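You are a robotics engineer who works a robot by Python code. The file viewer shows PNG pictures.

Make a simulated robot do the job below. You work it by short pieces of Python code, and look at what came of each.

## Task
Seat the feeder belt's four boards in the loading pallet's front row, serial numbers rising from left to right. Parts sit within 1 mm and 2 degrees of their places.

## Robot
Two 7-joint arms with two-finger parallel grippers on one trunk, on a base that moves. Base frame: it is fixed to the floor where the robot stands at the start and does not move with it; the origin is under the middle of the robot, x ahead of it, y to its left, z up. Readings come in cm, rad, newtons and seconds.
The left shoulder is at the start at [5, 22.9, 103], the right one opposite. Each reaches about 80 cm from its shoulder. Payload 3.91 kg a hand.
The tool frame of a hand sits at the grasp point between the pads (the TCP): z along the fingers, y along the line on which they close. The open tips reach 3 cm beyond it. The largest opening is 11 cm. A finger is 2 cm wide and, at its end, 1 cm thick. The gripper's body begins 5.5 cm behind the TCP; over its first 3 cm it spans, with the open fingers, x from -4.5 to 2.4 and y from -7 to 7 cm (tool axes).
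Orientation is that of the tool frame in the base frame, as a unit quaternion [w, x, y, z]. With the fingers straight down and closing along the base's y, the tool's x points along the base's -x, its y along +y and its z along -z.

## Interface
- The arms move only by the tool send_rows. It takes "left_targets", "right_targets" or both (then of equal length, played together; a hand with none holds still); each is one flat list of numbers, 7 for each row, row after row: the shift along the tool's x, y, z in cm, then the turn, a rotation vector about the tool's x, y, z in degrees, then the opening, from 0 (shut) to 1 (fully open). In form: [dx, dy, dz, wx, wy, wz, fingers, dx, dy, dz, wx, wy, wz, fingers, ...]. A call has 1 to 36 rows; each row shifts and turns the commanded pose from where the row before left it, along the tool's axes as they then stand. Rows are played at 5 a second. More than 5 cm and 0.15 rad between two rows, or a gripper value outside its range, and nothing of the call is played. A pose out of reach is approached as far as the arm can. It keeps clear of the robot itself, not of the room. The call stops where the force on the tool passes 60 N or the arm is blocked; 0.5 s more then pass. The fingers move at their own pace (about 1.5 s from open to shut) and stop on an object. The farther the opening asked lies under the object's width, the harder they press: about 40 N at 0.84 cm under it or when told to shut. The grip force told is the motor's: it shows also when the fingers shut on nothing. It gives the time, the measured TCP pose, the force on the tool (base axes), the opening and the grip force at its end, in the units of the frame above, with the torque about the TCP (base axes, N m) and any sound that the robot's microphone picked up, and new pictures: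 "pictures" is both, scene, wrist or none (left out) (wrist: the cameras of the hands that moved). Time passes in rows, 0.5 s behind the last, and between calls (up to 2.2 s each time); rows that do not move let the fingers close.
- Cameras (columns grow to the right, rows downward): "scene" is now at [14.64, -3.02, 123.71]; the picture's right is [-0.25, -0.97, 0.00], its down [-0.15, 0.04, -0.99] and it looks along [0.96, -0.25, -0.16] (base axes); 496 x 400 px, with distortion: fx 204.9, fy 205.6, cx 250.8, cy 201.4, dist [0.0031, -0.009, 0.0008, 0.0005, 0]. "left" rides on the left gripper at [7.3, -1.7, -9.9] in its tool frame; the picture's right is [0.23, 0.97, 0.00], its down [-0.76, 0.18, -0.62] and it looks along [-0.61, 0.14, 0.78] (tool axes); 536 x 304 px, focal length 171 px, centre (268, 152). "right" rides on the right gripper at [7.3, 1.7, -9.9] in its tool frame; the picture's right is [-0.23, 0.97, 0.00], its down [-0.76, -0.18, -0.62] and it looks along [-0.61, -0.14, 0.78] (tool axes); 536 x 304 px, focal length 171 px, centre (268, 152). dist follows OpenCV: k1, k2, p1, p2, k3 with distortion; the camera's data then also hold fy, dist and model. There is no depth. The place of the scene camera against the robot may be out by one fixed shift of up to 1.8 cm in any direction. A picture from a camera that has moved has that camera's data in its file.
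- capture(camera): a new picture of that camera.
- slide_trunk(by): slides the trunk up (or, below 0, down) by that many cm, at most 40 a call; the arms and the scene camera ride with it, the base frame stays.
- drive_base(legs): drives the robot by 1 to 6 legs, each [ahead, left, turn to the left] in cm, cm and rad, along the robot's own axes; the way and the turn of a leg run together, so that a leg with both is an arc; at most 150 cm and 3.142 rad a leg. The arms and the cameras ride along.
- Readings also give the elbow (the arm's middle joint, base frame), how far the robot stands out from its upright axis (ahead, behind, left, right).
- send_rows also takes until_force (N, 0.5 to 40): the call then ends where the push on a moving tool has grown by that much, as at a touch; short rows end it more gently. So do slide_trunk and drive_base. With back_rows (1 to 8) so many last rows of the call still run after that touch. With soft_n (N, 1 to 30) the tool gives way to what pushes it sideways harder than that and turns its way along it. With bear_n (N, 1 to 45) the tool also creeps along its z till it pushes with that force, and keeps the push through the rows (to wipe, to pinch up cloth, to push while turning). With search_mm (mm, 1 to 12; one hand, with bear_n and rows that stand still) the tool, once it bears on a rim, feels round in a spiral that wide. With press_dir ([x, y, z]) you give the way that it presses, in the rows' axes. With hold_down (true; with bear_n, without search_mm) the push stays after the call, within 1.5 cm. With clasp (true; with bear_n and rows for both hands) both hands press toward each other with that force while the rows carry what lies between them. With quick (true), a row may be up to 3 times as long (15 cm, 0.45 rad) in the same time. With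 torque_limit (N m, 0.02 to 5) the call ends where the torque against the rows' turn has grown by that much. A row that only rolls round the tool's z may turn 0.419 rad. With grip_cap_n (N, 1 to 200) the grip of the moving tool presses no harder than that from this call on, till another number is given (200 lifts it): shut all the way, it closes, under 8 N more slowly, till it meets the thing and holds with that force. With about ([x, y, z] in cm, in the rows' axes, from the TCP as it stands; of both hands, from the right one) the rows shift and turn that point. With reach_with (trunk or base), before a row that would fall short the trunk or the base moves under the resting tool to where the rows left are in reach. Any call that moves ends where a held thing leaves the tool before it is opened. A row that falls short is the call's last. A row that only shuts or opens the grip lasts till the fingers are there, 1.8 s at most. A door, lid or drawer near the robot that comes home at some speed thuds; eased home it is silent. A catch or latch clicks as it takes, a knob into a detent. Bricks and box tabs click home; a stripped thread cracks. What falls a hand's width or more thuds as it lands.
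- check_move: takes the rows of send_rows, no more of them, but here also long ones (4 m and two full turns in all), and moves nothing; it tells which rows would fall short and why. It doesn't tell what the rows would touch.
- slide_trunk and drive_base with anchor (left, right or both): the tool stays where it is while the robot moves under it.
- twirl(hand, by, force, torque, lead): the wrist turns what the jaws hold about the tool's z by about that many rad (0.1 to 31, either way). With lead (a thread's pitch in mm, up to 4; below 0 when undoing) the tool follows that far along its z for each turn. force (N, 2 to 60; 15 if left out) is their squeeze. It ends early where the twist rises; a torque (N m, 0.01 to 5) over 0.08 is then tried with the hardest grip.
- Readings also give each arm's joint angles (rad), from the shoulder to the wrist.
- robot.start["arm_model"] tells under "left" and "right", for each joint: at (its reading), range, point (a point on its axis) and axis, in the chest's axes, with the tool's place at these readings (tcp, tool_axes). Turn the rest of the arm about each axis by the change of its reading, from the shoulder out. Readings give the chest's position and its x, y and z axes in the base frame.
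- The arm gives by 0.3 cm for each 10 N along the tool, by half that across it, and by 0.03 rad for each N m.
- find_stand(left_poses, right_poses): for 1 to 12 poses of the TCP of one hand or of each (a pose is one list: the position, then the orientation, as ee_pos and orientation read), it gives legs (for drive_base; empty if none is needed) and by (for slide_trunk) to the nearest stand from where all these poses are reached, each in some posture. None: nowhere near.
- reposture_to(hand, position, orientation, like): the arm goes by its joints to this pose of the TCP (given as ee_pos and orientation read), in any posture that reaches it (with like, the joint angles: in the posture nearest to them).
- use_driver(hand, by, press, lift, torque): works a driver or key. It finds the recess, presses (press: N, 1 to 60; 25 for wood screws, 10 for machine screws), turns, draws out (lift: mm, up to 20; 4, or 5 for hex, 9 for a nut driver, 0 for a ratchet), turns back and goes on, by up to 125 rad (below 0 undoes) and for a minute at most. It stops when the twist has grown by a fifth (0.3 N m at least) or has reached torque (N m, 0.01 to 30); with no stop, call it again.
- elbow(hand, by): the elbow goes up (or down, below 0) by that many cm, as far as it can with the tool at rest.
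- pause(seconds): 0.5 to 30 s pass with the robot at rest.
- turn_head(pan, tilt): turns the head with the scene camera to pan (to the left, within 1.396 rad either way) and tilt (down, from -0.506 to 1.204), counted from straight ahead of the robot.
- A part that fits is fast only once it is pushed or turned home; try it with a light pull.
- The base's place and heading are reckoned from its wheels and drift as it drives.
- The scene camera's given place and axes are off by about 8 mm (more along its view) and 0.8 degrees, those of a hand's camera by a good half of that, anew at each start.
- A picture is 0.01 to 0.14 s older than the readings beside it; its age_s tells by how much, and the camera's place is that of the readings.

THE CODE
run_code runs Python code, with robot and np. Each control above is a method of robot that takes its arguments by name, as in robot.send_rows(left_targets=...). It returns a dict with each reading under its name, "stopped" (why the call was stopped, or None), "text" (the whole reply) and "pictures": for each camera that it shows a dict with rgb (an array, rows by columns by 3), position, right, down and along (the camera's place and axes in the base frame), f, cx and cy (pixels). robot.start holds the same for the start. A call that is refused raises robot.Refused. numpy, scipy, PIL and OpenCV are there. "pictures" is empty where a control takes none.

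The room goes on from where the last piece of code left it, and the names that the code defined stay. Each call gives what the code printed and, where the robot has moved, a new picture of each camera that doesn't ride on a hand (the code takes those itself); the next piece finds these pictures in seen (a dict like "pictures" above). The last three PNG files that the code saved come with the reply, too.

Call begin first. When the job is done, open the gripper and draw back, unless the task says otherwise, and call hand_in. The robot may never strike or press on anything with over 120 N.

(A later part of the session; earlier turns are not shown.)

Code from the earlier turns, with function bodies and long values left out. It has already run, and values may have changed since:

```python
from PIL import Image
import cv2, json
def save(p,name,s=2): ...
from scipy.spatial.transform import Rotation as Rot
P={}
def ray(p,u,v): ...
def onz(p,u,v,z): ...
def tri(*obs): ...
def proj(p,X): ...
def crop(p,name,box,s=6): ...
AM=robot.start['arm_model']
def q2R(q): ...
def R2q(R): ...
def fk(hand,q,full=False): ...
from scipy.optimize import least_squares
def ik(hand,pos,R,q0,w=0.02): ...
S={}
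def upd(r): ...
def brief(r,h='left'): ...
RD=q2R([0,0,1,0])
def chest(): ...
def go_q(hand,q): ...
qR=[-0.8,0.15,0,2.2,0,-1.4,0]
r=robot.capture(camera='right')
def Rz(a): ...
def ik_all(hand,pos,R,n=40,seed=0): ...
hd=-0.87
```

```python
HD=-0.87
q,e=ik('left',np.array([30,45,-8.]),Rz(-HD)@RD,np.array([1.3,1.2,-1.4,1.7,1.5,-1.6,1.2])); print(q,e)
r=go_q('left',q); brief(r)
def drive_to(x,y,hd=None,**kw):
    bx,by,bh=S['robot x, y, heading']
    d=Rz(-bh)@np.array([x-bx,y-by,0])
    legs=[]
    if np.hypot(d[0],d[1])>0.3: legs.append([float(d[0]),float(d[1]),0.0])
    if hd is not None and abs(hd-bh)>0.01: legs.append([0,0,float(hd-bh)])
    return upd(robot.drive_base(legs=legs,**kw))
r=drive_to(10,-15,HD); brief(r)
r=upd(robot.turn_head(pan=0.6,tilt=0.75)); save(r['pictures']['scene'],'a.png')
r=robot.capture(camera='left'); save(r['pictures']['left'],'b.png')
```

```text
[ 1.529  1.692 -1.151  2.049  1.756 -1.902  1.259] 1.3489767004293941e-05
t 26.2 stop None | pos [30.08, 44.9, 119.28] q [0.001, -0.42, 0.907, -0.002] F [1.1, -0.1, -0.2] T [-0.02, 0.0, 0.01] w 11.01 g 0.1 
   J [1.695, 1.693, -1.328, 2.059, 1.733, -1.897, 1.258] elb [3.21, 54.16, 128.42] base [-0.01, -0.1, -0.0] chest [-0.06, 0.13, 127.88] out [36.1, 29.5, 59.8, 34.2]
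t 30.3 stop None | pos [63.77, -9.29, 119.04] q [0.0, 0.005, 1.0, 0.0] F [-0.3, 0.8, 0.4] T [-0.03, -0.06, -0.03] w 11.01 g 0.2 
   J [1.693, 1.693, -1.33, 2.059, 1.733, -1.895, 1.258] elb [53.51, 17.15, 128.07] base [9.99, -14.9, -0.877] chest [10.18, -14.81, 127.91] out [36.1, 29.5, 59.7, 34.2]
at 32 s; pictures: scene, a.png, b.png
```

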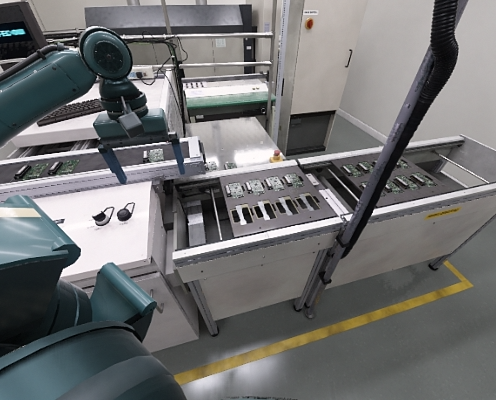

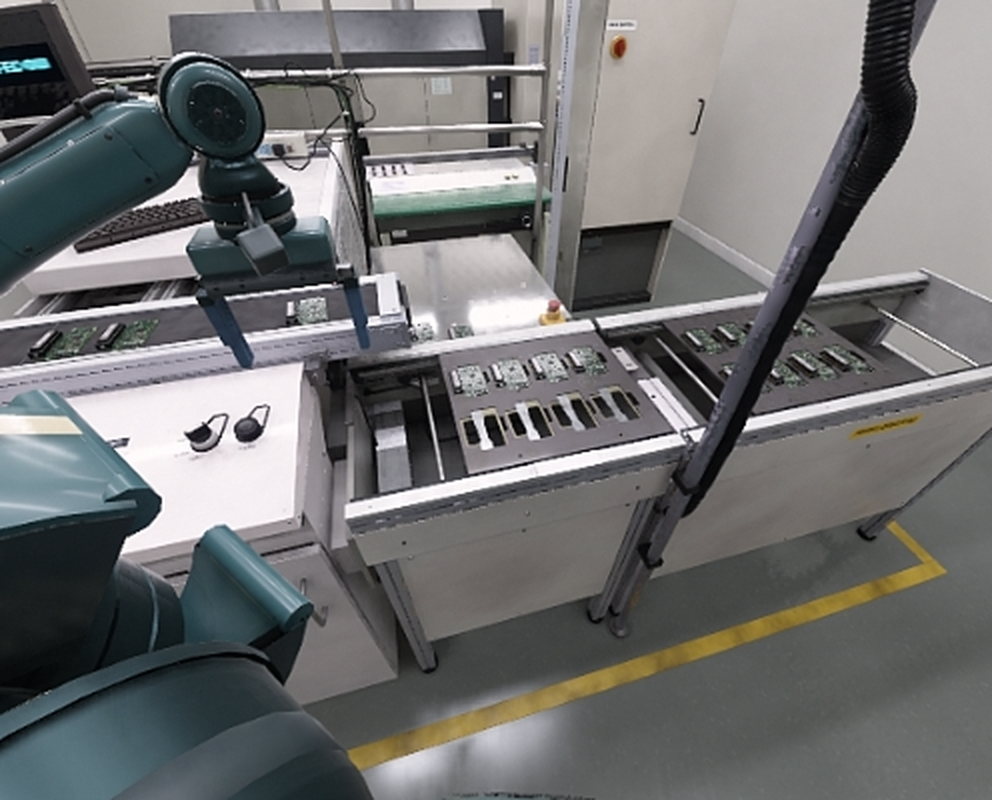

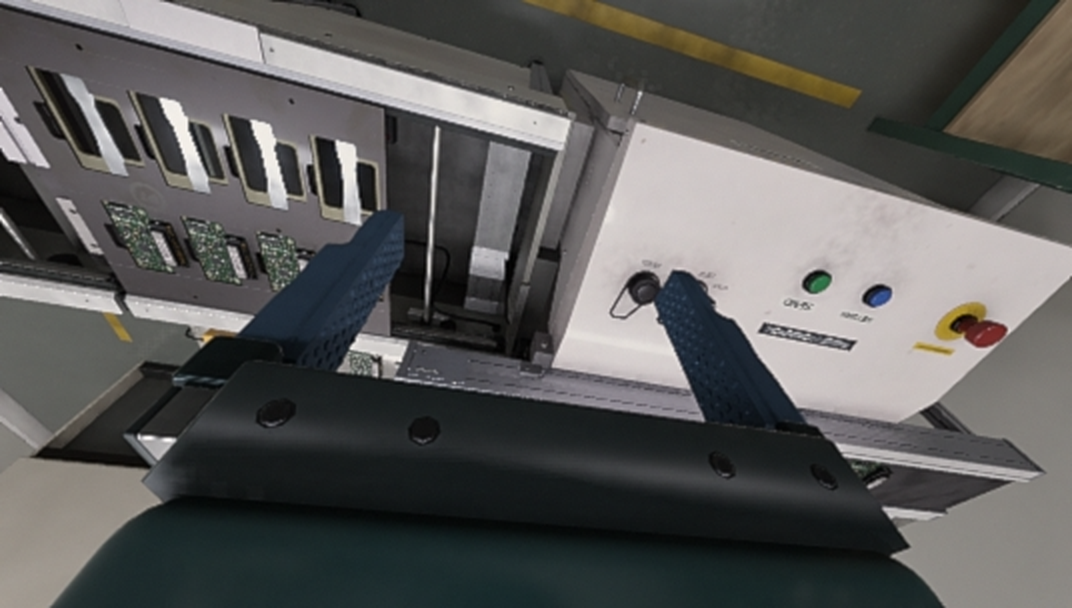

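```python
def pose(h='left'): return np.array(S[h+'_ee_pos'],float),q2R(S[h+'_orientation'])
GRIP={'left':1.0,'right':1.0}
def rows_between(p0,R0,p1,R1,step=2.5,rstep=0.08,g=1.0,nmin=1):
    rv=Rot.from_matrix(R0.T@R1).as_rotvec()
    n=int(max(nmin,np.ceil(np.linalg.norm(p1-p0)/step),np.ceil(np.linalg.norm(rv)/rstep)))
    rows=[];R=R0.copy()
    for i in range(n):
        d=R.T@((p1-p0)/n); rows.append(list(d)+list(np.degrees(rv/n))+[g]); R=R@Rot.from_rotvec(rv/n).as_matrix()
    return rows
def send(rows,h='left',**kw):
    return upd(robot.send_rows(**{h+'_targets':[float(x) for r in rows for x in r]},**kw))
def move(p=None,R=None,h='left',step=2.5,rstep=0.08,g=None,hold=0,**kw):
    p0,R0=pose(h)
    if g is not None: GRIP[h]=g
    rows=rows_between(p0,R0,p0 if p is None else np.array(p,float),R0 if R is None else R,step,rstep,GRIP[h])+[[0]*6+[GRIP[h]]]*hold
    while rows:
        r=send(rows[:36],h,**kw); rows=rows[36:]
        if r['stopped']: print('STOPPED',r['stopped']); break
    return r
def snap(name=None,cam='left',s=2):
    r=robot.capture(camera=cam); p=dict(r['pictures'][cam])
    if cam!='scene': p['tcp'],p['R']=pose(cam); p['J']=S[cam+'_joint angles']; p['w']=S[cam+'_width']
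    p['base']=S['robot x, y, heading']
    if name: P[name]=p; save(p,name+'.png',s)
    return p
r=drive_to(20,-35); brief(r)
r=upd(robot.slide_trunk(by=-10)); brief(r)
r=move([84,-45,104],RD); brief(r)
snap('p1')
print(r['text'])
```

```text
t 34.3 stop None | pos [73.68, -29.64, 118.96] q [0.0, 0.006, 1.0, 0.0] F [0.4, -0.7, -0.5] T [0.02, -0.03, -0.01] w 11.01 g 0.0 
   J [1.695, 1.695, -1.33, 2.059, 1.733, -1.895, 1.258] elb [63.23, -3.1, 128.29] base [19.85, -34.94, -0.878] chest [19.9, -35.16, 127.85] out [36.1, 29.5, 59.7, 34.2]
t 35.5 stop None | pos [73.57, -29.66, 113.89] q [0.0, 0.006, 1.0, 0.0] F [-0.7, -0.1, -0.1] T [-0.01, 0.0, 0.01] w 11.01 g 0.1 
   J [1.696, 1.695, -1.332, 2.059, 1.733, -1.895, 1.258] elb [63.32, -3.29, 122.83] base [19.87, -34.99, -0.878] chest [19.88, -35.17, 122.63] out [36.1, 29.5, 59.7, 34.3]
t 37.9 stop None | pos [83.89, -44.98, 103.95] q [0.001, 0.002, 1.0, 0.0] F [-0.7, 0.2, 0.9] T [0.05, 0.01, 0.02] w 11.01 g 0.0 
   J [1.475, 1.154, -1.443, 1.471, 1.527, -1.606, 1.19] elb [70.87, -18.09, 121.97] base [19.87, -34.99, -0.878] chest [19.76, -35.12, 123.02] out [54.5, 29.5, 56.3, 34.2]
time_s: 37.9
left_ee_pos: [83.89, -44.98, 103.95]
left_orientation: [0.001, 0.002, 1.0, 0.0]
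left_ft_force: [-0.7, 0.2, 0.9]
left_torque: [0.05, 0.01, 0.02]
left_width: 11.01
left_gripper_force: 0.0
left_joint angles: [1.475, 1.154, -1.443, 1.471, 1.527, -1.606, 1.19]
left_elbow: [70.87, -18.09, 121.97]
right_ee_pos: [7.63, -62.97, 72.66]
right_orientation: [-0.022, 0.376, 0.925, -0.049]
right_ft_force: [0.0, 0.1, 0.0]
right_torque: [0.02, 0.0, 0.03]
right_width: 10.99
right_gripper_force: 0.1
right_joint angles: [-0.785, 0.154, -0.009, 2.14, -0.005, -1.353, 0.01]
right_elbow: [-11.22, -40.89, 99.91]
left joints allow a turn about the tool's z of: [4.189, -1.745]
trunk travel left (down, up): [-44.7, 5.6]
robot x, y, heading: [19.87, -34.99, -0.878]
stands out: [54.5, 29.5, 56.3, 34.2]
chest position: [19.76, -35.12, 123.02]
chest axes: [[0.637, -0.7708, 0.0001], [0.7708, 0.637, 0.0], [-0.0001, 0.0001, 1.0]]
head pan, tilt: [0.6, 0.75]
at 38 s; pictures: scene, p1.png
```

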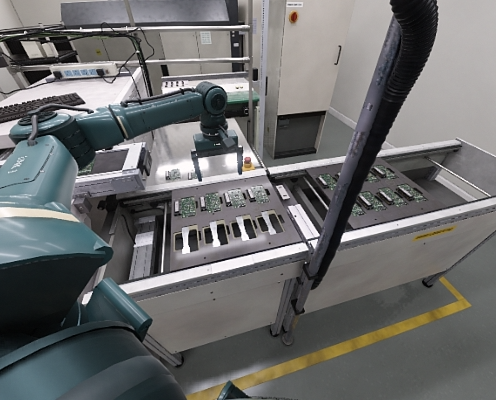

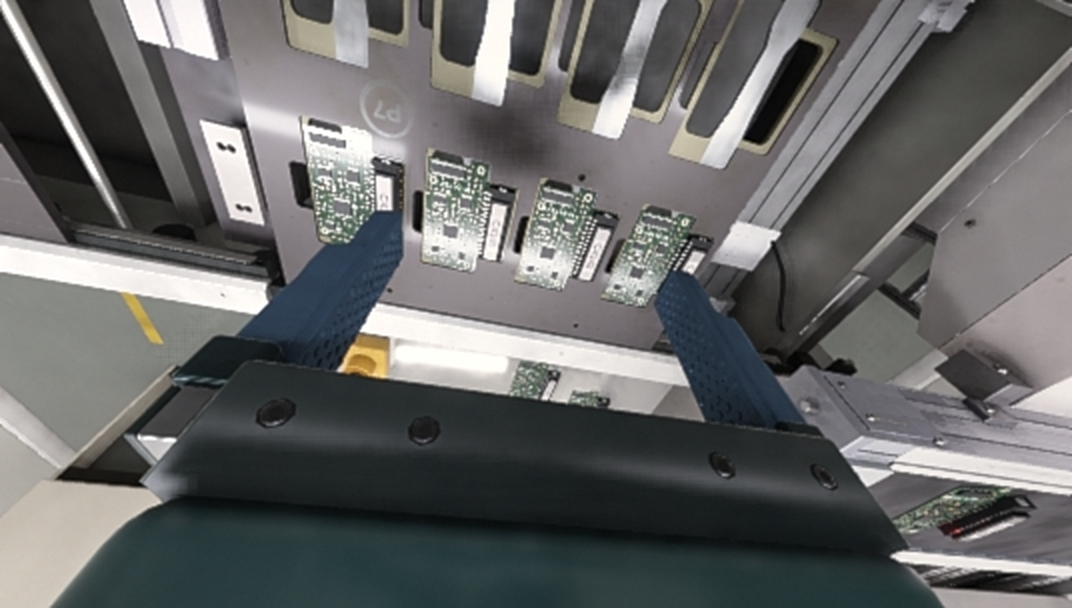

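```python
def ortho(p,x0,x1,y0,y1,z,s=30,name=None,grid=1,interp=cv2.INTER_CUBIC):
    # rows: x from x1 (top) to x0; cols: y from y1 (left) to y0
    H=int(round((x1-x0)*s));W=int(round((y1-y0)*s))
    xs=x1-(np.arange(H)+.5)/s; ys=y1-(np.arange(W)+.5)/s
    X=np.stack([np.repeat(xs[:,None],W,1),np.repeat(ys[None],H,0),np.full((H,W),z)],-1)
    uv=proj(p,X).astype(np.float32)
    im=cv2.remap(p['rgb'],uv[...,0]-.5,uv[...,1]-.5,interp)
    if name:
        g=im.copy()
        if grid:
            for x in np.arange(np.ceil(x0),x1,grid):
                v=int((x1-x)*s); cv2.line(g,(0,v),(8,v),(255,255,0),1); cv2.putText(g,'%g'%x,(10,v+4),0,0.35,(255,255,0),1)
            for y in np.arange(np.ceil(y0),y1,grid):
                u=int((y1-y)*s); cv2.line(g,(u,0),(u,8),(255,255,0),1); cv2.putText(g,'%g'%y,(u-10,20),0,0.35,(255,255,0),1)
        Image.fromarray(g).save(name)
    return im
r=move([76,-40,95],RD); brief(r); snap('p2')
r=move([76,-52,95],RD); brief(r); snap('p3')
ortho(P['p2'],66,98,-62,-24,84.5,28,'o1.png',2);
```

```text
t 39.6 stop None | pos [76.11, -39.9, 95.04] q [-0.002, -0.003, 1.0, 0.001] F [0.3, 0.4, -1.3] T [0.02, -0.02, 0.03] w 11.01 g 0.0 
   J [1.262, 1.36, -1.51, 1.854, 1.442, -1.358, 1.391] elb [68.77, -11.55, 120.4] base [19.88, -34.99, -0.878] chest [19.76, -35.14, 123.02] out [45.7, 29.5, 58.8, 34.3]
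t 41.1 stop None | pos [76.04, -52.13, 94.97] q [0.001, -0.003, 1.0, 0.0] F [0.2, -0.3, 0.2] T [-0.02, 0.0, -0.02] w 11.01 g 0.1 
   J [1.342, 0.984, -1.529, 1.581, 1.44, -1.422, 1.489] elb [71.49, -22.68, 118.8] base [19.88, -34.99, -0.878] chest [19.89, -35.08, 122.79] out [55.0, 29.5, 53.9, 34.2]
at 41 s; pictures: scene, p2.png, p3.png, o1.png
```

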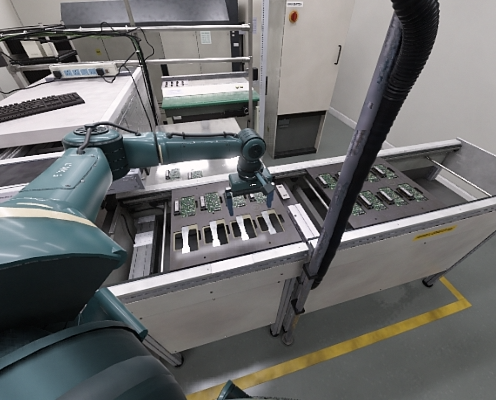

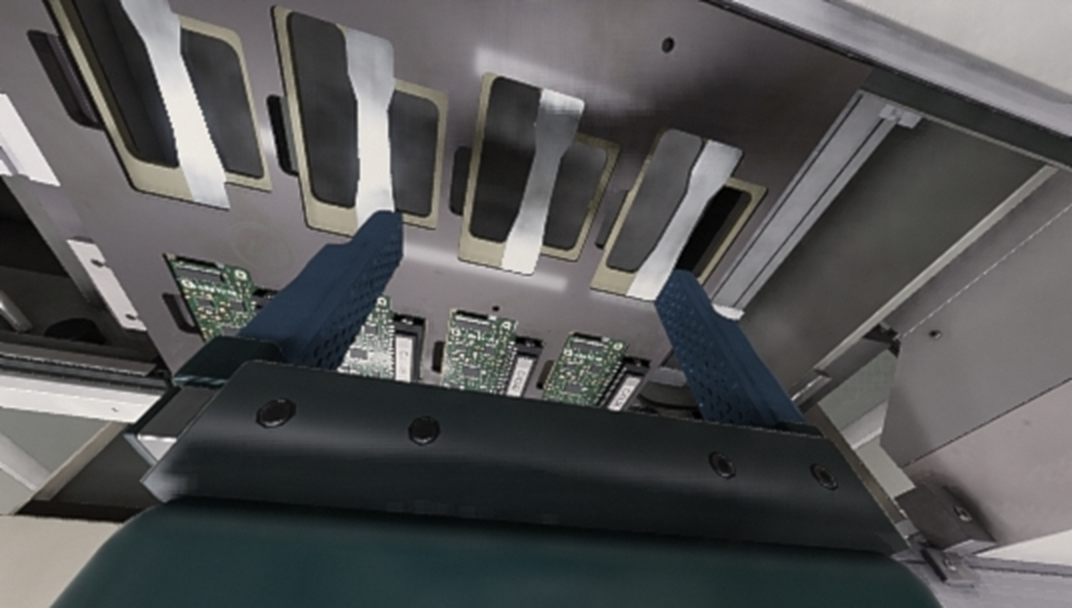

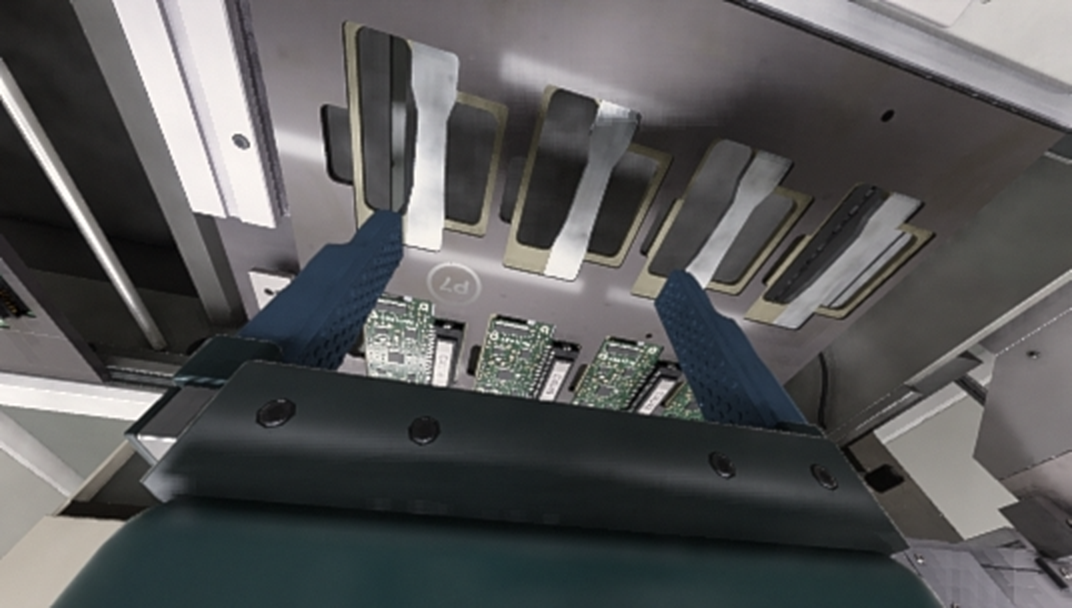

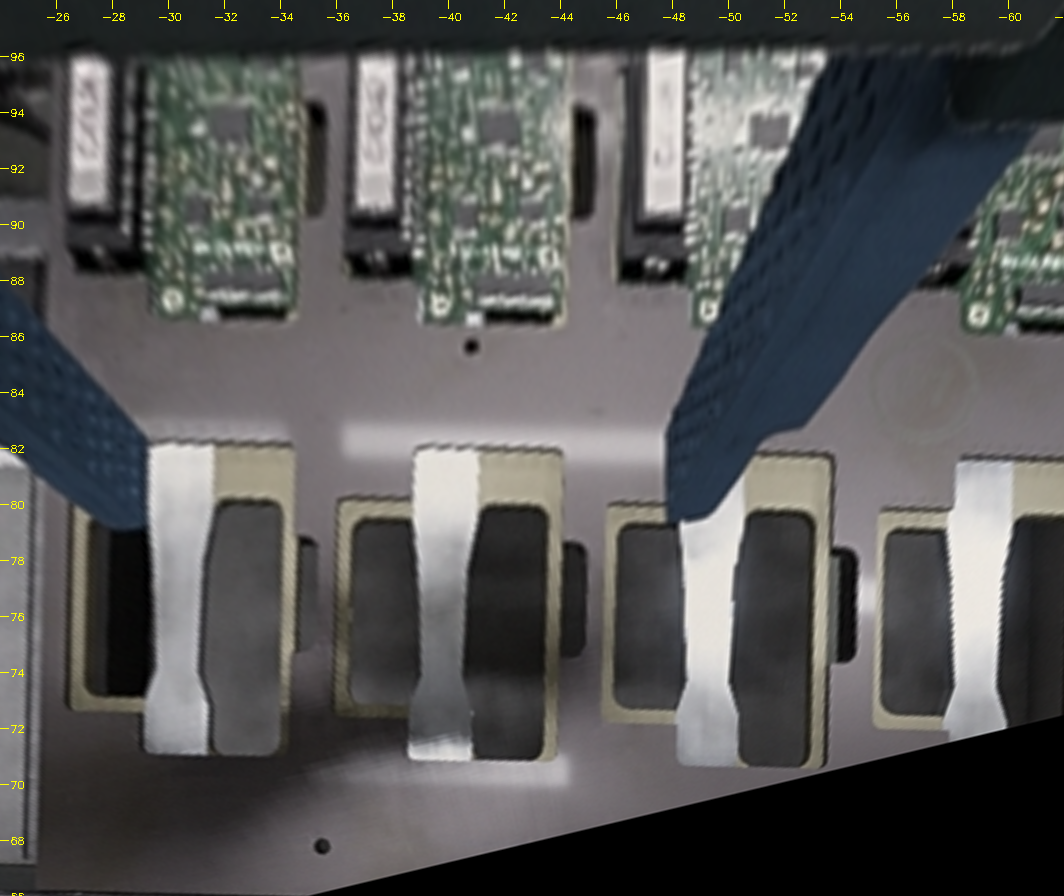

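```python
def Rw(yaw=0,pitch=0,roll=0):
    # world-axis turns applied to fingers-down pose. pitch>0: fingers point back toward the robot
    return Rot.from_euler('z',yaw,degrees=True).as_matrix()@Rot.from_euler('y',pitch,degrees=True).as_matrix()@Rot.from_euler('x',roll,degrees=True).as_matrix()@RD
cal=[([80,-45,95],(0,0,0)),([82,-45,96],(40,0,0)),([82,-42,96],(75,0,0)),([82,-45,96],(-40,0,0)),([82,-48,96],(-75,0,0)),([86,-45,96],(0,20,0)),([76,-45,96],(0,-15,0)),([80,-45,98],(0,0,18)),([80,-45,98],(0,0,-18)),([78,-45,104],(0,0,0))]
for i,(pp,a) in enumerate(cal):
    p0,R0=pose()
    rows=rows_between(p0,R0,np.array(pp,float),Rw(*a),2.5,0.1)
    r=move(pp,Rw(*a),rstep=0.1,hold=2); print(i,r['stopped'],r['left_ee_pos'],r['left_joint angles'],r['left_elbow'],r['chest position'])
    P['k%d'%i]=snap()
    if r['stopped']: break
ims=[ortho(P['k%d'%i],64,100,-66,-24,84.5,9) for i in range(10)]
Image.fromarray(np.vstack([np.hstack(ims[:4]),np.hstack(ims[4:8]),np.hstack(ims[8:]+[ims[0]*0]*2)])).save('a.png')
```

```text
0 None [79.84, -44.88, 94.89] [1.304, 1.18, -1.503, 1.613, 1.459, -1.396, 1.314] [70.58, -16.75, 119.31] [19.9, -35.12, 122.79]
1 None [82.2, -45.25, 96.1] [1.325, 1.154, -1.487, 1.517, 1.478, -1.421, 1.941] [70.45, -17.7, 119.93] [19.82, -35.11, 122.94]
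2 None [82.09, -41.81, 96.05] [1.279, 1.251, -1.45, 1.59, 1.48, -1.412, 2.531] [69.98, -14.76, 119.94] [19.83, -35.12, 122.94]
3 None [81.97, -45.06, 95.88] [1.351, 1.157, -1.529, 1.529, 1.491, -1.408, 0.56] [70.86, -17.71, 120.11] [19.82, -35.08, 123.0]
4 None [81.96, -48.1, 96.18] [1.353, 1.065, -1.506, 1.452, 1.482, -1.435, -0.04] [71.25, -20.26, 119.85] [19.81, -35.08, 123.0]
5 None [85.9, -44.86, 96.01] [1.302, 0.937, -1.417, 0.915, 1.742, -1.66, 0.84] [71.43, -24.07, 118.4] [19.9, -35.12, 123.26]
6 None [76.21, -45.09, 96.03] [1.276, 1.229, -1.494, 1.948, 1.131, -1.429, 1.649] [70.05, -15.24, 119.31] [19.89, -35.08, 122.63]
7 None [79.99, -44.91, 98.11] [1.396, 1.005, -1.522, 1.471, 1.424, -1.773, 1.349] [71.24, -22.27, 119.22] [19.87, -35.1, 122.6]
8 None [79.86, -45.13, 97.82] [1.227, 1.36, -1.381, 1.744, 1.571, -1.143, 1.237] [68.98, -11.47, 120.39] [19.88, -35.12, 122.6]
9 None [78.03, -44.94, 103.98] [1.395, 1.215, -1.34, 1.726, 1.524, -1.646, 1.381] [70.37, -15.88, 120.85] [19.88, -35.11, 122.6]
at 63 s; pictures: scene, a.png
```

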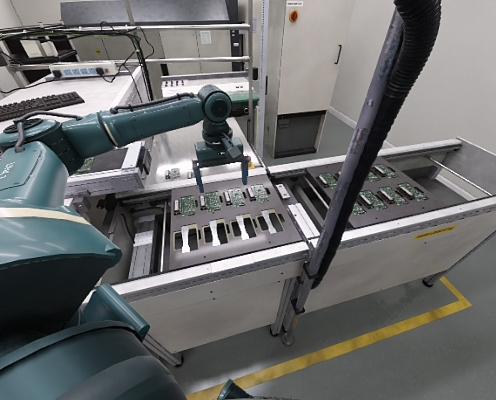

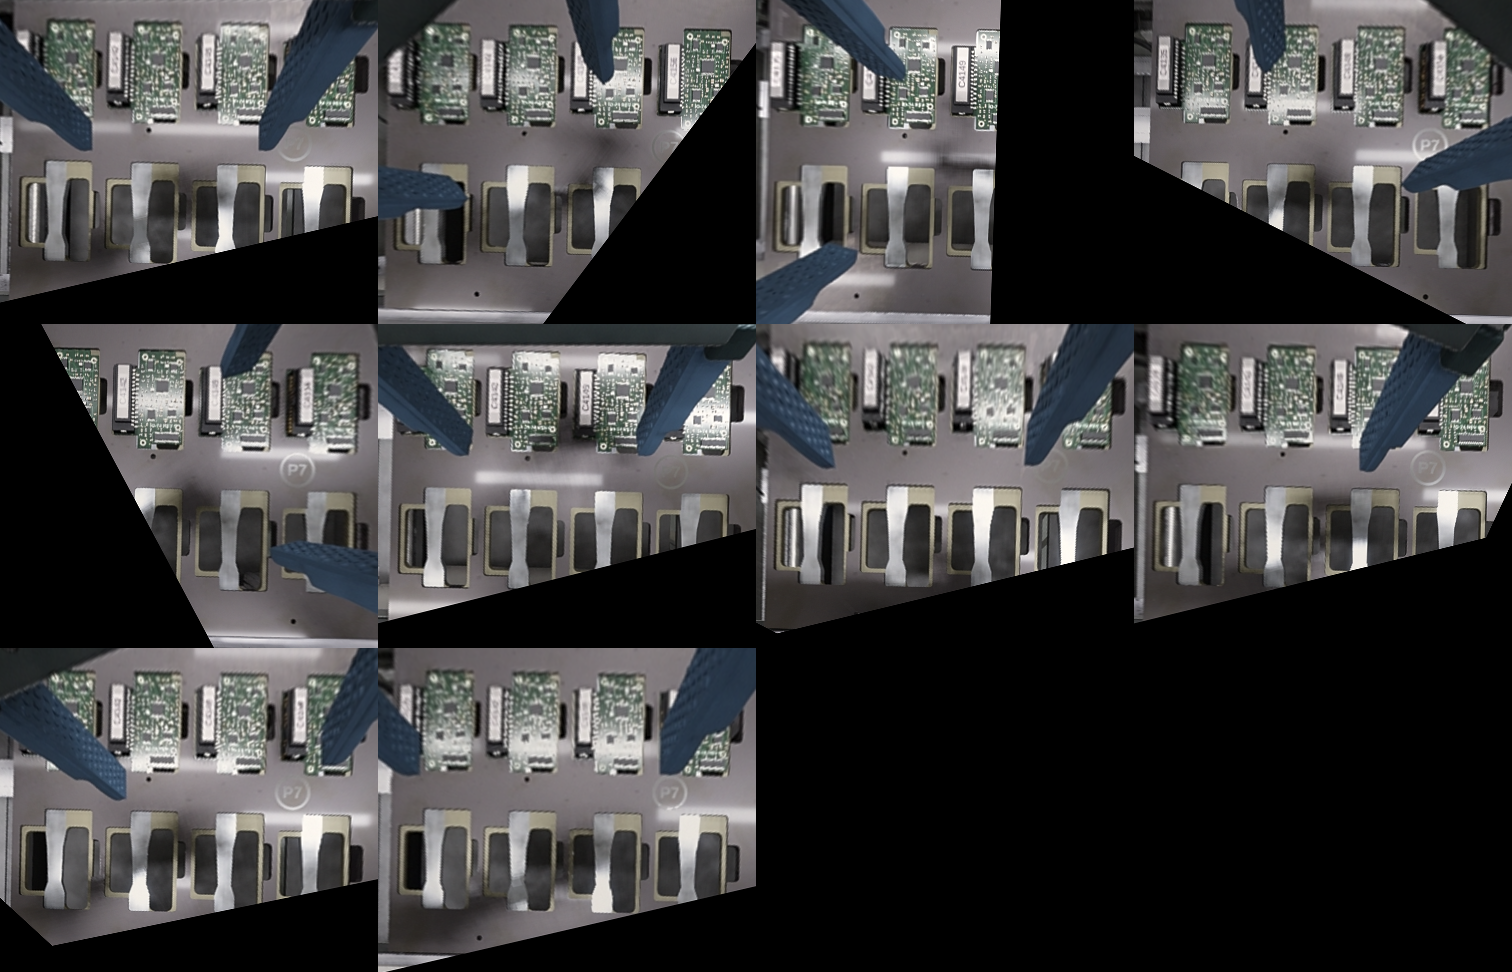

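```python
MASK=np.full((304,536),255,np.uint8)
cv2.fillPoly(MASK,[(np.array([(0,608),(40,600),(135,480),(170,365),(235,330),(320,235),(375,203),(410,205),(410,265),(350,365),(695,410),(648,310),(660,265),(700,263),(750,320),(830,425),(915,548),(960,608)])/2).astype(np.int32)],0)
DELTA=np.zeros(7)
def corr(p,d=None):
    d=DELTA if d is None else d
    C=np.stack([p['right'],p['down'],p['along']],1); U,_,Vt=np.linalg.svd(C); C=U@Vt
    C2=C@Rot.from_rotvec(d[3:6]).as_matrix()
    q=dict(p); q.update(position=np.array(p['position'])+C@d[:3],right=C2[:,0],down=C2[:,1],along=C2[:,2],f=p['f']*(1+d[6])); return q
def orthomask(p,*a,mask=None):
    q=dict(p); q['rgb']=MASK if mask is None else mask; return ortho(q,*a,interp=cv2.INTER_NEAREST)
def hp(im,s):
    g=cv2.cvtColor(im,cv2.COLOR_RGB2GRAY).astype(np.float32)
    g=np.log(g+20); return cv2.GaussianBlur(g,(0,0),0.05*s)-cv2.GaussianBlur(g,(0,0),0.35*s)
def subpix(res):
    _,mx,_,(u,v)=cv2.minMaxLoc(res)
    if u in(0,res.shape[1]-1) or v in(0,res.shape[0]-1): return None
    du=(res[v,u-1]-res[v,u+1])/(2*(res[v,u-1]-2*res[v,u]+res[v,u+1])); dv=(res[v-1,u]-res[v+1,u])/(2*(res[v-1,u]-2*res[v,u]+res[v+1,u]))
    return u+du,v+dv,mx
def match_all(keys,box,z,s=20,half=18,srch=24,thr=0.7,refs=None):
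    x0,x1,y0,y1=box
    C={k:corr(P[k]) for k in keys}
    O={k:hp(ortho(C[k],*box,z,s),s) for k in keys}; M={k:cv2.erode(orthomask(C[k],*box,z,s),np.ones((2*half+9,2*half+9),np.uint8),borderValue=0) for k in keys}
    tracks=[];used=np.full(M[keys[0]].shape,255,np.uint8)
    w=lambda u,v:np.array([x1-(v+.5)/s,y1-(u+.5)/s,z])
    for ref in refs:
        m=M[ref]&used; b=half+srch+1; m[:b]=0;m[-b:]=0;m[:,:b]=0;m[:,-b:]=0
        pts=cv2.goodFeaturesToTrack(O[ref],150,0.03,18,mask=m,blockSize=13)
        if pts is None: continue
        for u,v in pts[:,0].astype(int):
            T=O[ref][v-half:v+half+1,u-half:u+half+1]; tr={ref:proj(C[ref],w(u,v))}
            for k in keys:
                if k==ref or not M[k][v,u]: continue
                sp=subpix(cv2.matchTemplate(O[k][v-half-srch:v+half+srch+1,u-half-srch:u+half+srch+1],T,cv2.TM_CCOEFF_NORMED))
                if sp and sp[2]>thr: tr[k]=proj(C[k],w(u+sp[0]-srch,v+sp[1]-srch))
            if len(tr)>=4: tracks.append(tr); cv2.circle(used,(int(u),int(v)),14,0,-1)
    return tracks
def tri_all(C,keys,UV,W):
    A=np.zeros((len(UV),3,3));b=np.zeros((len(UV),3))
    for j,k in enumerate(keys):
        c=C[k]; d=c['along']+((UV[:,j,0]-c['cx'])/c['f'])[:,None]*c['right']+((UV[:,j,1]-c['cy'])/c['f'])[:,None]*c['down']; d/=np.linalg.norm(d,axis=1)[:,None]
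        M=(np.eye(3)-d[:,:,None]*d[:,None])*W[:,j,None,None]; A+=M; b+=M@c['position']
    return np.linalg.solve(A,b[...,None])[...,0]
def ba(keys,tracks,d0,free_f=False,sp=0.02,sr=0.001):
    UV=np.zeros((len(tracks),len(keys),2));W=np.zeros(UV.shape[:2])
    for i,t in enumerate(tracks):
        for j,k in enumerate(keys):
            if k in t: UV[i,j]=t[k];W[i,j]=1
    W0=W.copy(); x=np.r_[d0,np.zeros(6*len(keys))]
    def cams(x): return {k:corr(corr(P[k],np.r_[x[7+6*j:13+6*j],0]),x[:7]) for j,k in enumerate(keys)}
    def res(x):
        C=cams(x); X=tri_all(C,keys,UV,W+1e-6*W0); return np.stack([proj(C[k],X) for k in keys],1)-UV,X
    def f(x):
        E,X=res(x); return np.r_[(E*np.sqrt(W)[...,None])[W0>0].ravel()/0.3,x[:3]/0.5,x[3:6]/0.01,x[6]/(0.02 if free_f else 1e-5),(x[7:].reshape(-1,6)/np.array([sp]*3+[sr]*3)).ravel()]
    for it in range(5):
        x=least_squares(f,x,x_scale='jac',max_nfev=10).x; E,X=res(x); e=np.linalg.norm(E,axis=2); W=W0/(1+(e/0.4)**2)**(1 if it<2 else 2)
    print('tracks',len(tracks),'median err',np.median(e[W0>0]),'delta',x[:3],np.degrees(x[3:6]),x[6]); 
    return x,X,cams(x),np.array([np.median(e[i][W0[i]>0]) for i in range(len(e))])
keys=['k%d'%i for i in range(10)]+['p1','p2','p3']
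tr=match_all(keys,(63,102,-68,-22),84.5,refs=['k5','k0','k3','k1','p2','p3','k9'])
x,X,CC,e=ba(keys,tr,DELTA); DELTA=x[:7].copy(); print(np.percentile(X[:,2],[10,25,50,75,90]))
print(x[7:].reshape(-1,6)*[1,1,1,57.3,57.3,57.3])
```

```text
tracks 429 median err 0.1580313109127863 delta [-0.222 -0.301  0.339] [0.171 0.106 0.379] 1.197132966909552e-07
[84.616 84.709 84.879 84.955 85.488]
[[ 0.022 -0.009 -0.022  0.074  0.007  0.009]
 [ 0.001 -0.031 -0.005  0.116 -0.011  0.015]
 [ 0.026 -0.     0.027 -0.018  0.112 -0.026]
 [-0.008  0.033 -0.012 -0.123  0.016 -0.008]
 [-0.004 -0.009 -0.034  0.007 -0.007 -0.014]
 [ 0.012  0.042 -0.033 -0.098 -0.025 -0.034]
 [ 0.002 -0.004  0.027 -0.032  0.007  0.049]
 [-0.028 -0.021  0.045  0.062 -0.048  0.04 ]
 [-0.015 -0.04   0.01   0.067 -0.01  -0.039]
 [-0.036 -0.012  0.012  0.044 -0.117 -0.06 ]
 [-0.016  0.031 -0.021 -0.071 -0.043  0.041]
 [ 0.025  0.039 -0.001 -0.113  0.056  0.05 ]
 [ 0.018 -0.019  0.008  0.086  0.067 -0.019]]
at 63 s; pictures: none, as the robot has not moved
```

```python
tr=match_all(keys,(63,102,-68,-22),84.85,srch=8,refs=['k5','k0','k3','k1','p2','p3','k9'])
x,X,CC,e=ba(keys,tr,DELTA,free_f=True,sp=0.03,sr=0.002)
x,X,CC,e=ba(keys,tr,DELTA,sp=0.03,sr=0.002); DELTA=x[:7].copy()
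print(x[7:].reshape(-1,6)*[1,1,1,57.3,57.3,57.3])
g=e<0.25
for nm,m in (('front',(X[:,0]<84)),('back',X[:,0]>86)):
    print(nm,np.histogram(X[g&m,2],np.arange(84.2,86.8,0.1))[0])
def merge(C,box,z,s,masks=None,pw=2):
    x0,x1,y0,y1=box; ims=[];ws=[]
    for k,c in C.items():
        im=ortho(c,*box,z,s).astype(np.float32); m=orthomask(c,*box,z,s,mask=None if masks is None else masks[k])>0
        im[~m]=np.nan; ims.append(im)
    import warnings
    with warnings.catch_warnings():
        warnings.simplefilter('ignore'); return np.nan_to_num(np.nanmedian(np.array(ims),0)).astype(np.uint8)
M=merge(CC,(66,100,-66,-24),84.8,30); Image.fromarray(M).save('a.png')
```

```text
tracks 370 median err 0.15195094858977212 delta [-0.212 -0.336  0.317] [0.126 0.045 0.425] 0.001599406521573205
tracks 370 median err 0.1514890564840923 delta [-0.214 -0.333  0.352] [0.147 0.047 0.424] 7.26322125490515e-08
[[ 0.027  0.004 -0.014  0.105 -0.003  0.013]
 [ 0.007 -0.025 -0.007  0.146 -0.016  0.033]
 [ 0.024 -0.011  0.027 -0.022  0.135 -0.03 ]
 [-0.012  0.029 -0.017 -0.148  0.008 -0.007]
 [-0.007 -0.01  -0.035 -0.021 -0.023  0.002]
 [ 0.014  0.042 -0.033 -0.119 -0.043 -0.026]
 [-0.001 -0.008  0.027 -0.021  0.015  0.061]
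 [-0.032 -0.016  0.044  0.061 -0.062  0.04 ]
 [-0.023 -0.042  0.018  0.072  0.032 -0.032]
 [-0.028 -0.005  0.014  0.054 -0.114 -0.095]
 [-0.009  0.026 -0.024 -0.079 -0.064  0.037]
 [ 0.028  0.029  0.001 -0.141  0.055  0.051]
 [ 0.011 -0.014 -0.     0.118  0.082 -0.03 ]]
front [ 0  0  1  7 39  7  5  5  0  0  0  0  0  0  0  0  0  0  0  0  0  0  0  0  0]
back [ 0  0  0  0  4 17 94 43  7  3  2  2  1  2  3  2  3  4  2  1  0  0  0  0  0]
at 63 s; pictures: a.png
```

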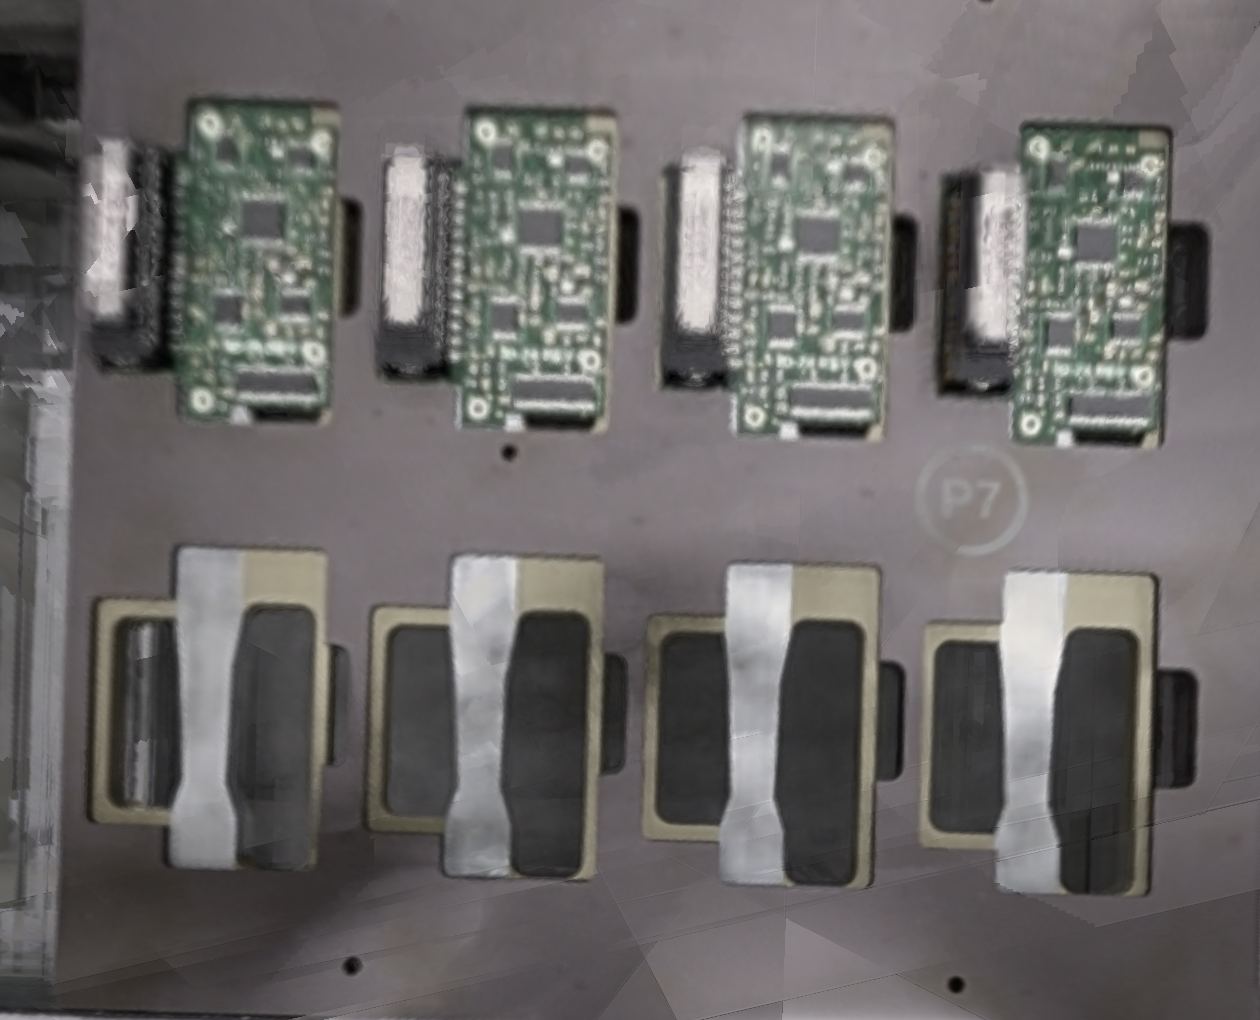

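```python
poses=[([77,-41,92],(0,0,0)),([79,-41,92],(-45,0,0)),([79,-40,92],(45,0,0)),([91,-41,92],(0,0,0)),([92,-40,92],(-60,0,0)),([92,-40,92],(60,0,0)),([94,-41,93],(0,12,0))]
for i,(pp,a) in enumerate(poses):
    r=move(pp,Rw(*a),rstep=0.1,hold=2); print(i,r['stopped'],r['left_ee_pos'],r['left_joint angles'],r['left_elbow'],r['chest position'])
    P['m%d'%i]=snap()
    if r['stopped']: break
r=move([80,-41,100],RD)
ims=[ortho(corr(P['m%d'%i]),85,98,-46,-35,84.86,36) for i in (3,4,5,6)]
Image.fromarray(np.hstack(ims)).save('a.png')
ims=[ortho(corr(P['m%d'%i]),70,83,-46,-35,84.67,36) for i in (0,1,2)]
Image.fromarray(np.hstack(ims)).save('b.png')
save(P['m4'],'c.png',2)
```

```text
0 None [76.93, -41.05, 91.94] [1.189, 1.299, -1.489, 1.773, 1.414, -1.312, 1.368] [69.76, -12.75, 118.99] [19.87, -35.12, 122.58]
1 None [79.01, -40.96, 92.16] [1.182, 1.288, -1.463, 1.705, 1.421, -1.314, 0.525] [69.41, -13.57, 118.47] [19.87, -35.12, 122.58]
2 None [78.94, -40.06, 91.77] [1.185, 1.307, -1.482, 1.707, 1.433, -1.309, 2.087] [69.61, -12.61, 118.8] [19.87, -35.12, 122.64]
3 None [91.07, -40.99, 92.14] [1.232, 1.08, -1.419, 1.089, 1.497, -1.367, 0.878] [70.93, -19.54, 117.59] [19.88, -35.12, 122.64]
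4 None [91.96, -40.05, 92.08] [1.234, 1.079, -1.426, 1.042, 1.511, -1.36, -0.211] [71.2, -19.77, 117.22] [19.78, -35.12, 122.59]
5 None [91.92, -40.08, 91.91] [1.22, 1.079, -1.407, 1.045, 1.499, -1.358, 1.885] [70.97, -19.62, 117.15] [19.88, -35.07, 122.65]
6 None [94.07, -40.86, 93.06] [1.306, 0.744, -1.361, 0.325, 1.574, -1.588, 0.438] [70.8, -30.08, 117.15] [19.9, -35.18, 123.03]
at 85 s; pictures: scene, a.png, b.png, c.png
```

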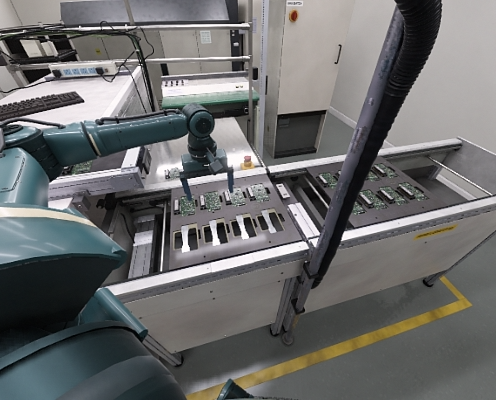

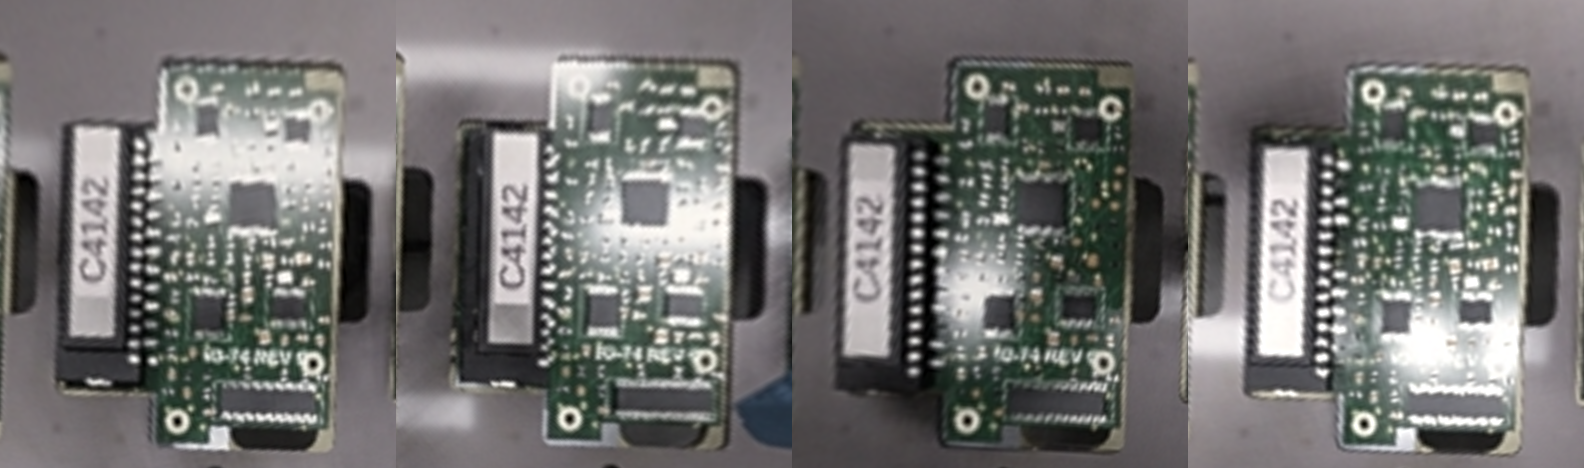

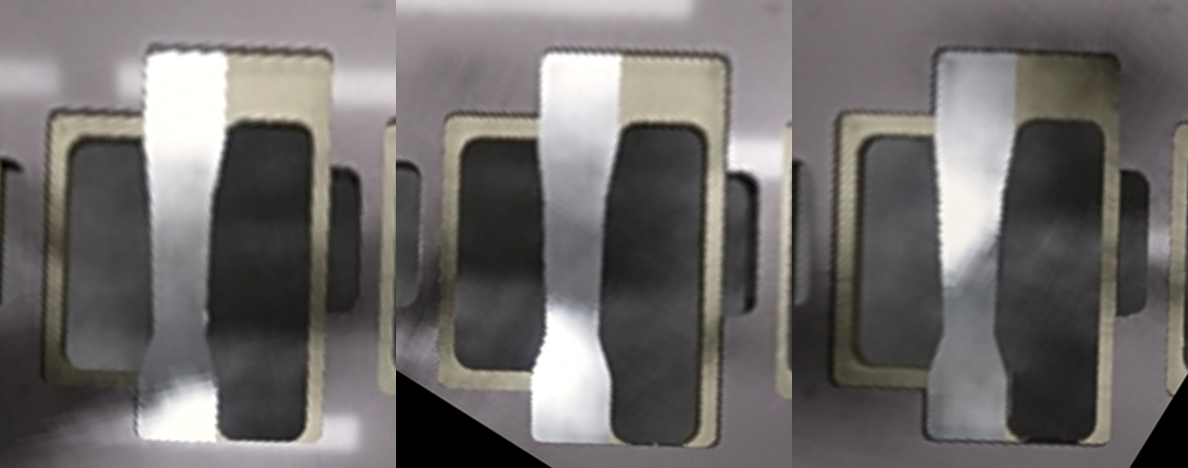

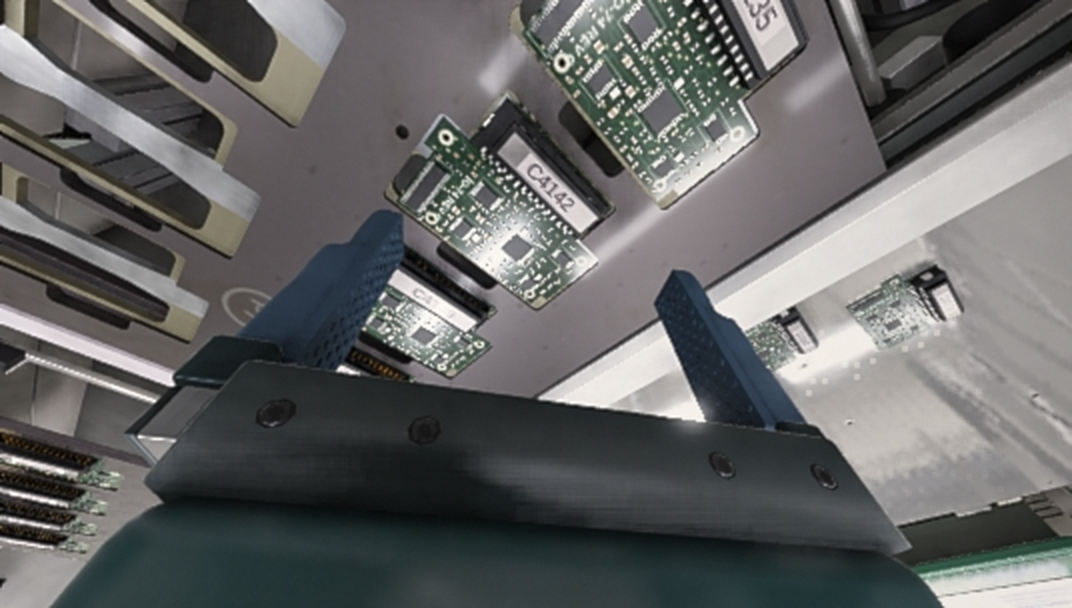

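```python
keys=['k%d'%i for i in range(10)]+['p1','p2','p3']+['m%d'%i for i in range(7)]
tr=match_all(keys,(63,102,-68,-22),84.85,srch=8,refs=['m6','m5','m1','m0','k5','k0','k3','k1','p2','p3','k9'])
x,X,CC,e=ba(keys,tr,DELTA,sp=0.03,sr=0.002); DELTA=x[:7].copy()
g=e<0.25
for nm,m in (('front',(X[:,0]<84)),('back',X[:,0]>86)):
    print(nm,np.histogram(X[g&m,2],np.arange(84.5,85.1,0.05))[0])
# label height by sweep
for z in np.arange(85.8,86.9,0.1):
    o=[hp(ortho(CC[k],89,94.5,-38.2,-36.6,z,30),30) for k in ('m3','m4','m5','m6')]
    print(round(z,2),np.mean([np.corrcoef(o[i].ravel(),o[j].ravel())[0,1] for i in range(4) for j in range(i)]).round(3),end=' | ')
ims=[ortho(CC['m%d'%i],85,98,-42,-35,86.35,56) for i in (3,4,5,6)]
Image.fromarray(np.hstack(ims)).save('a.png')
crop(P['m4'],'b.png',(170,0,420,170),6)
crop(P['m5'],'c.png',(150,0,400,170),6)
```

```text
tracks 405 median err 0.1574125348314506 delta [-0.264 -0.289  0.404] [0.158 0.277 0.282] 1.7420784510491277e-08
front [ 0  1  0  6 24 10  6  2  5  0  1]
back [ 0  0  0  0  0  1 10 36 55 55 20]
85.8 0.389 | 85.9 0.506 | 86.0 0.628 | 86.1 0.731 | 86.2 0.778 | 86.3 0.732 | 86.4 0.593 | 86.5 0.421 | 86.6 0.247 | 86.7 0.085 | 86.8 -0.021 | 86.9 -0.062 |
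at 85 s; pictures: a.png, b.png, c.png
```

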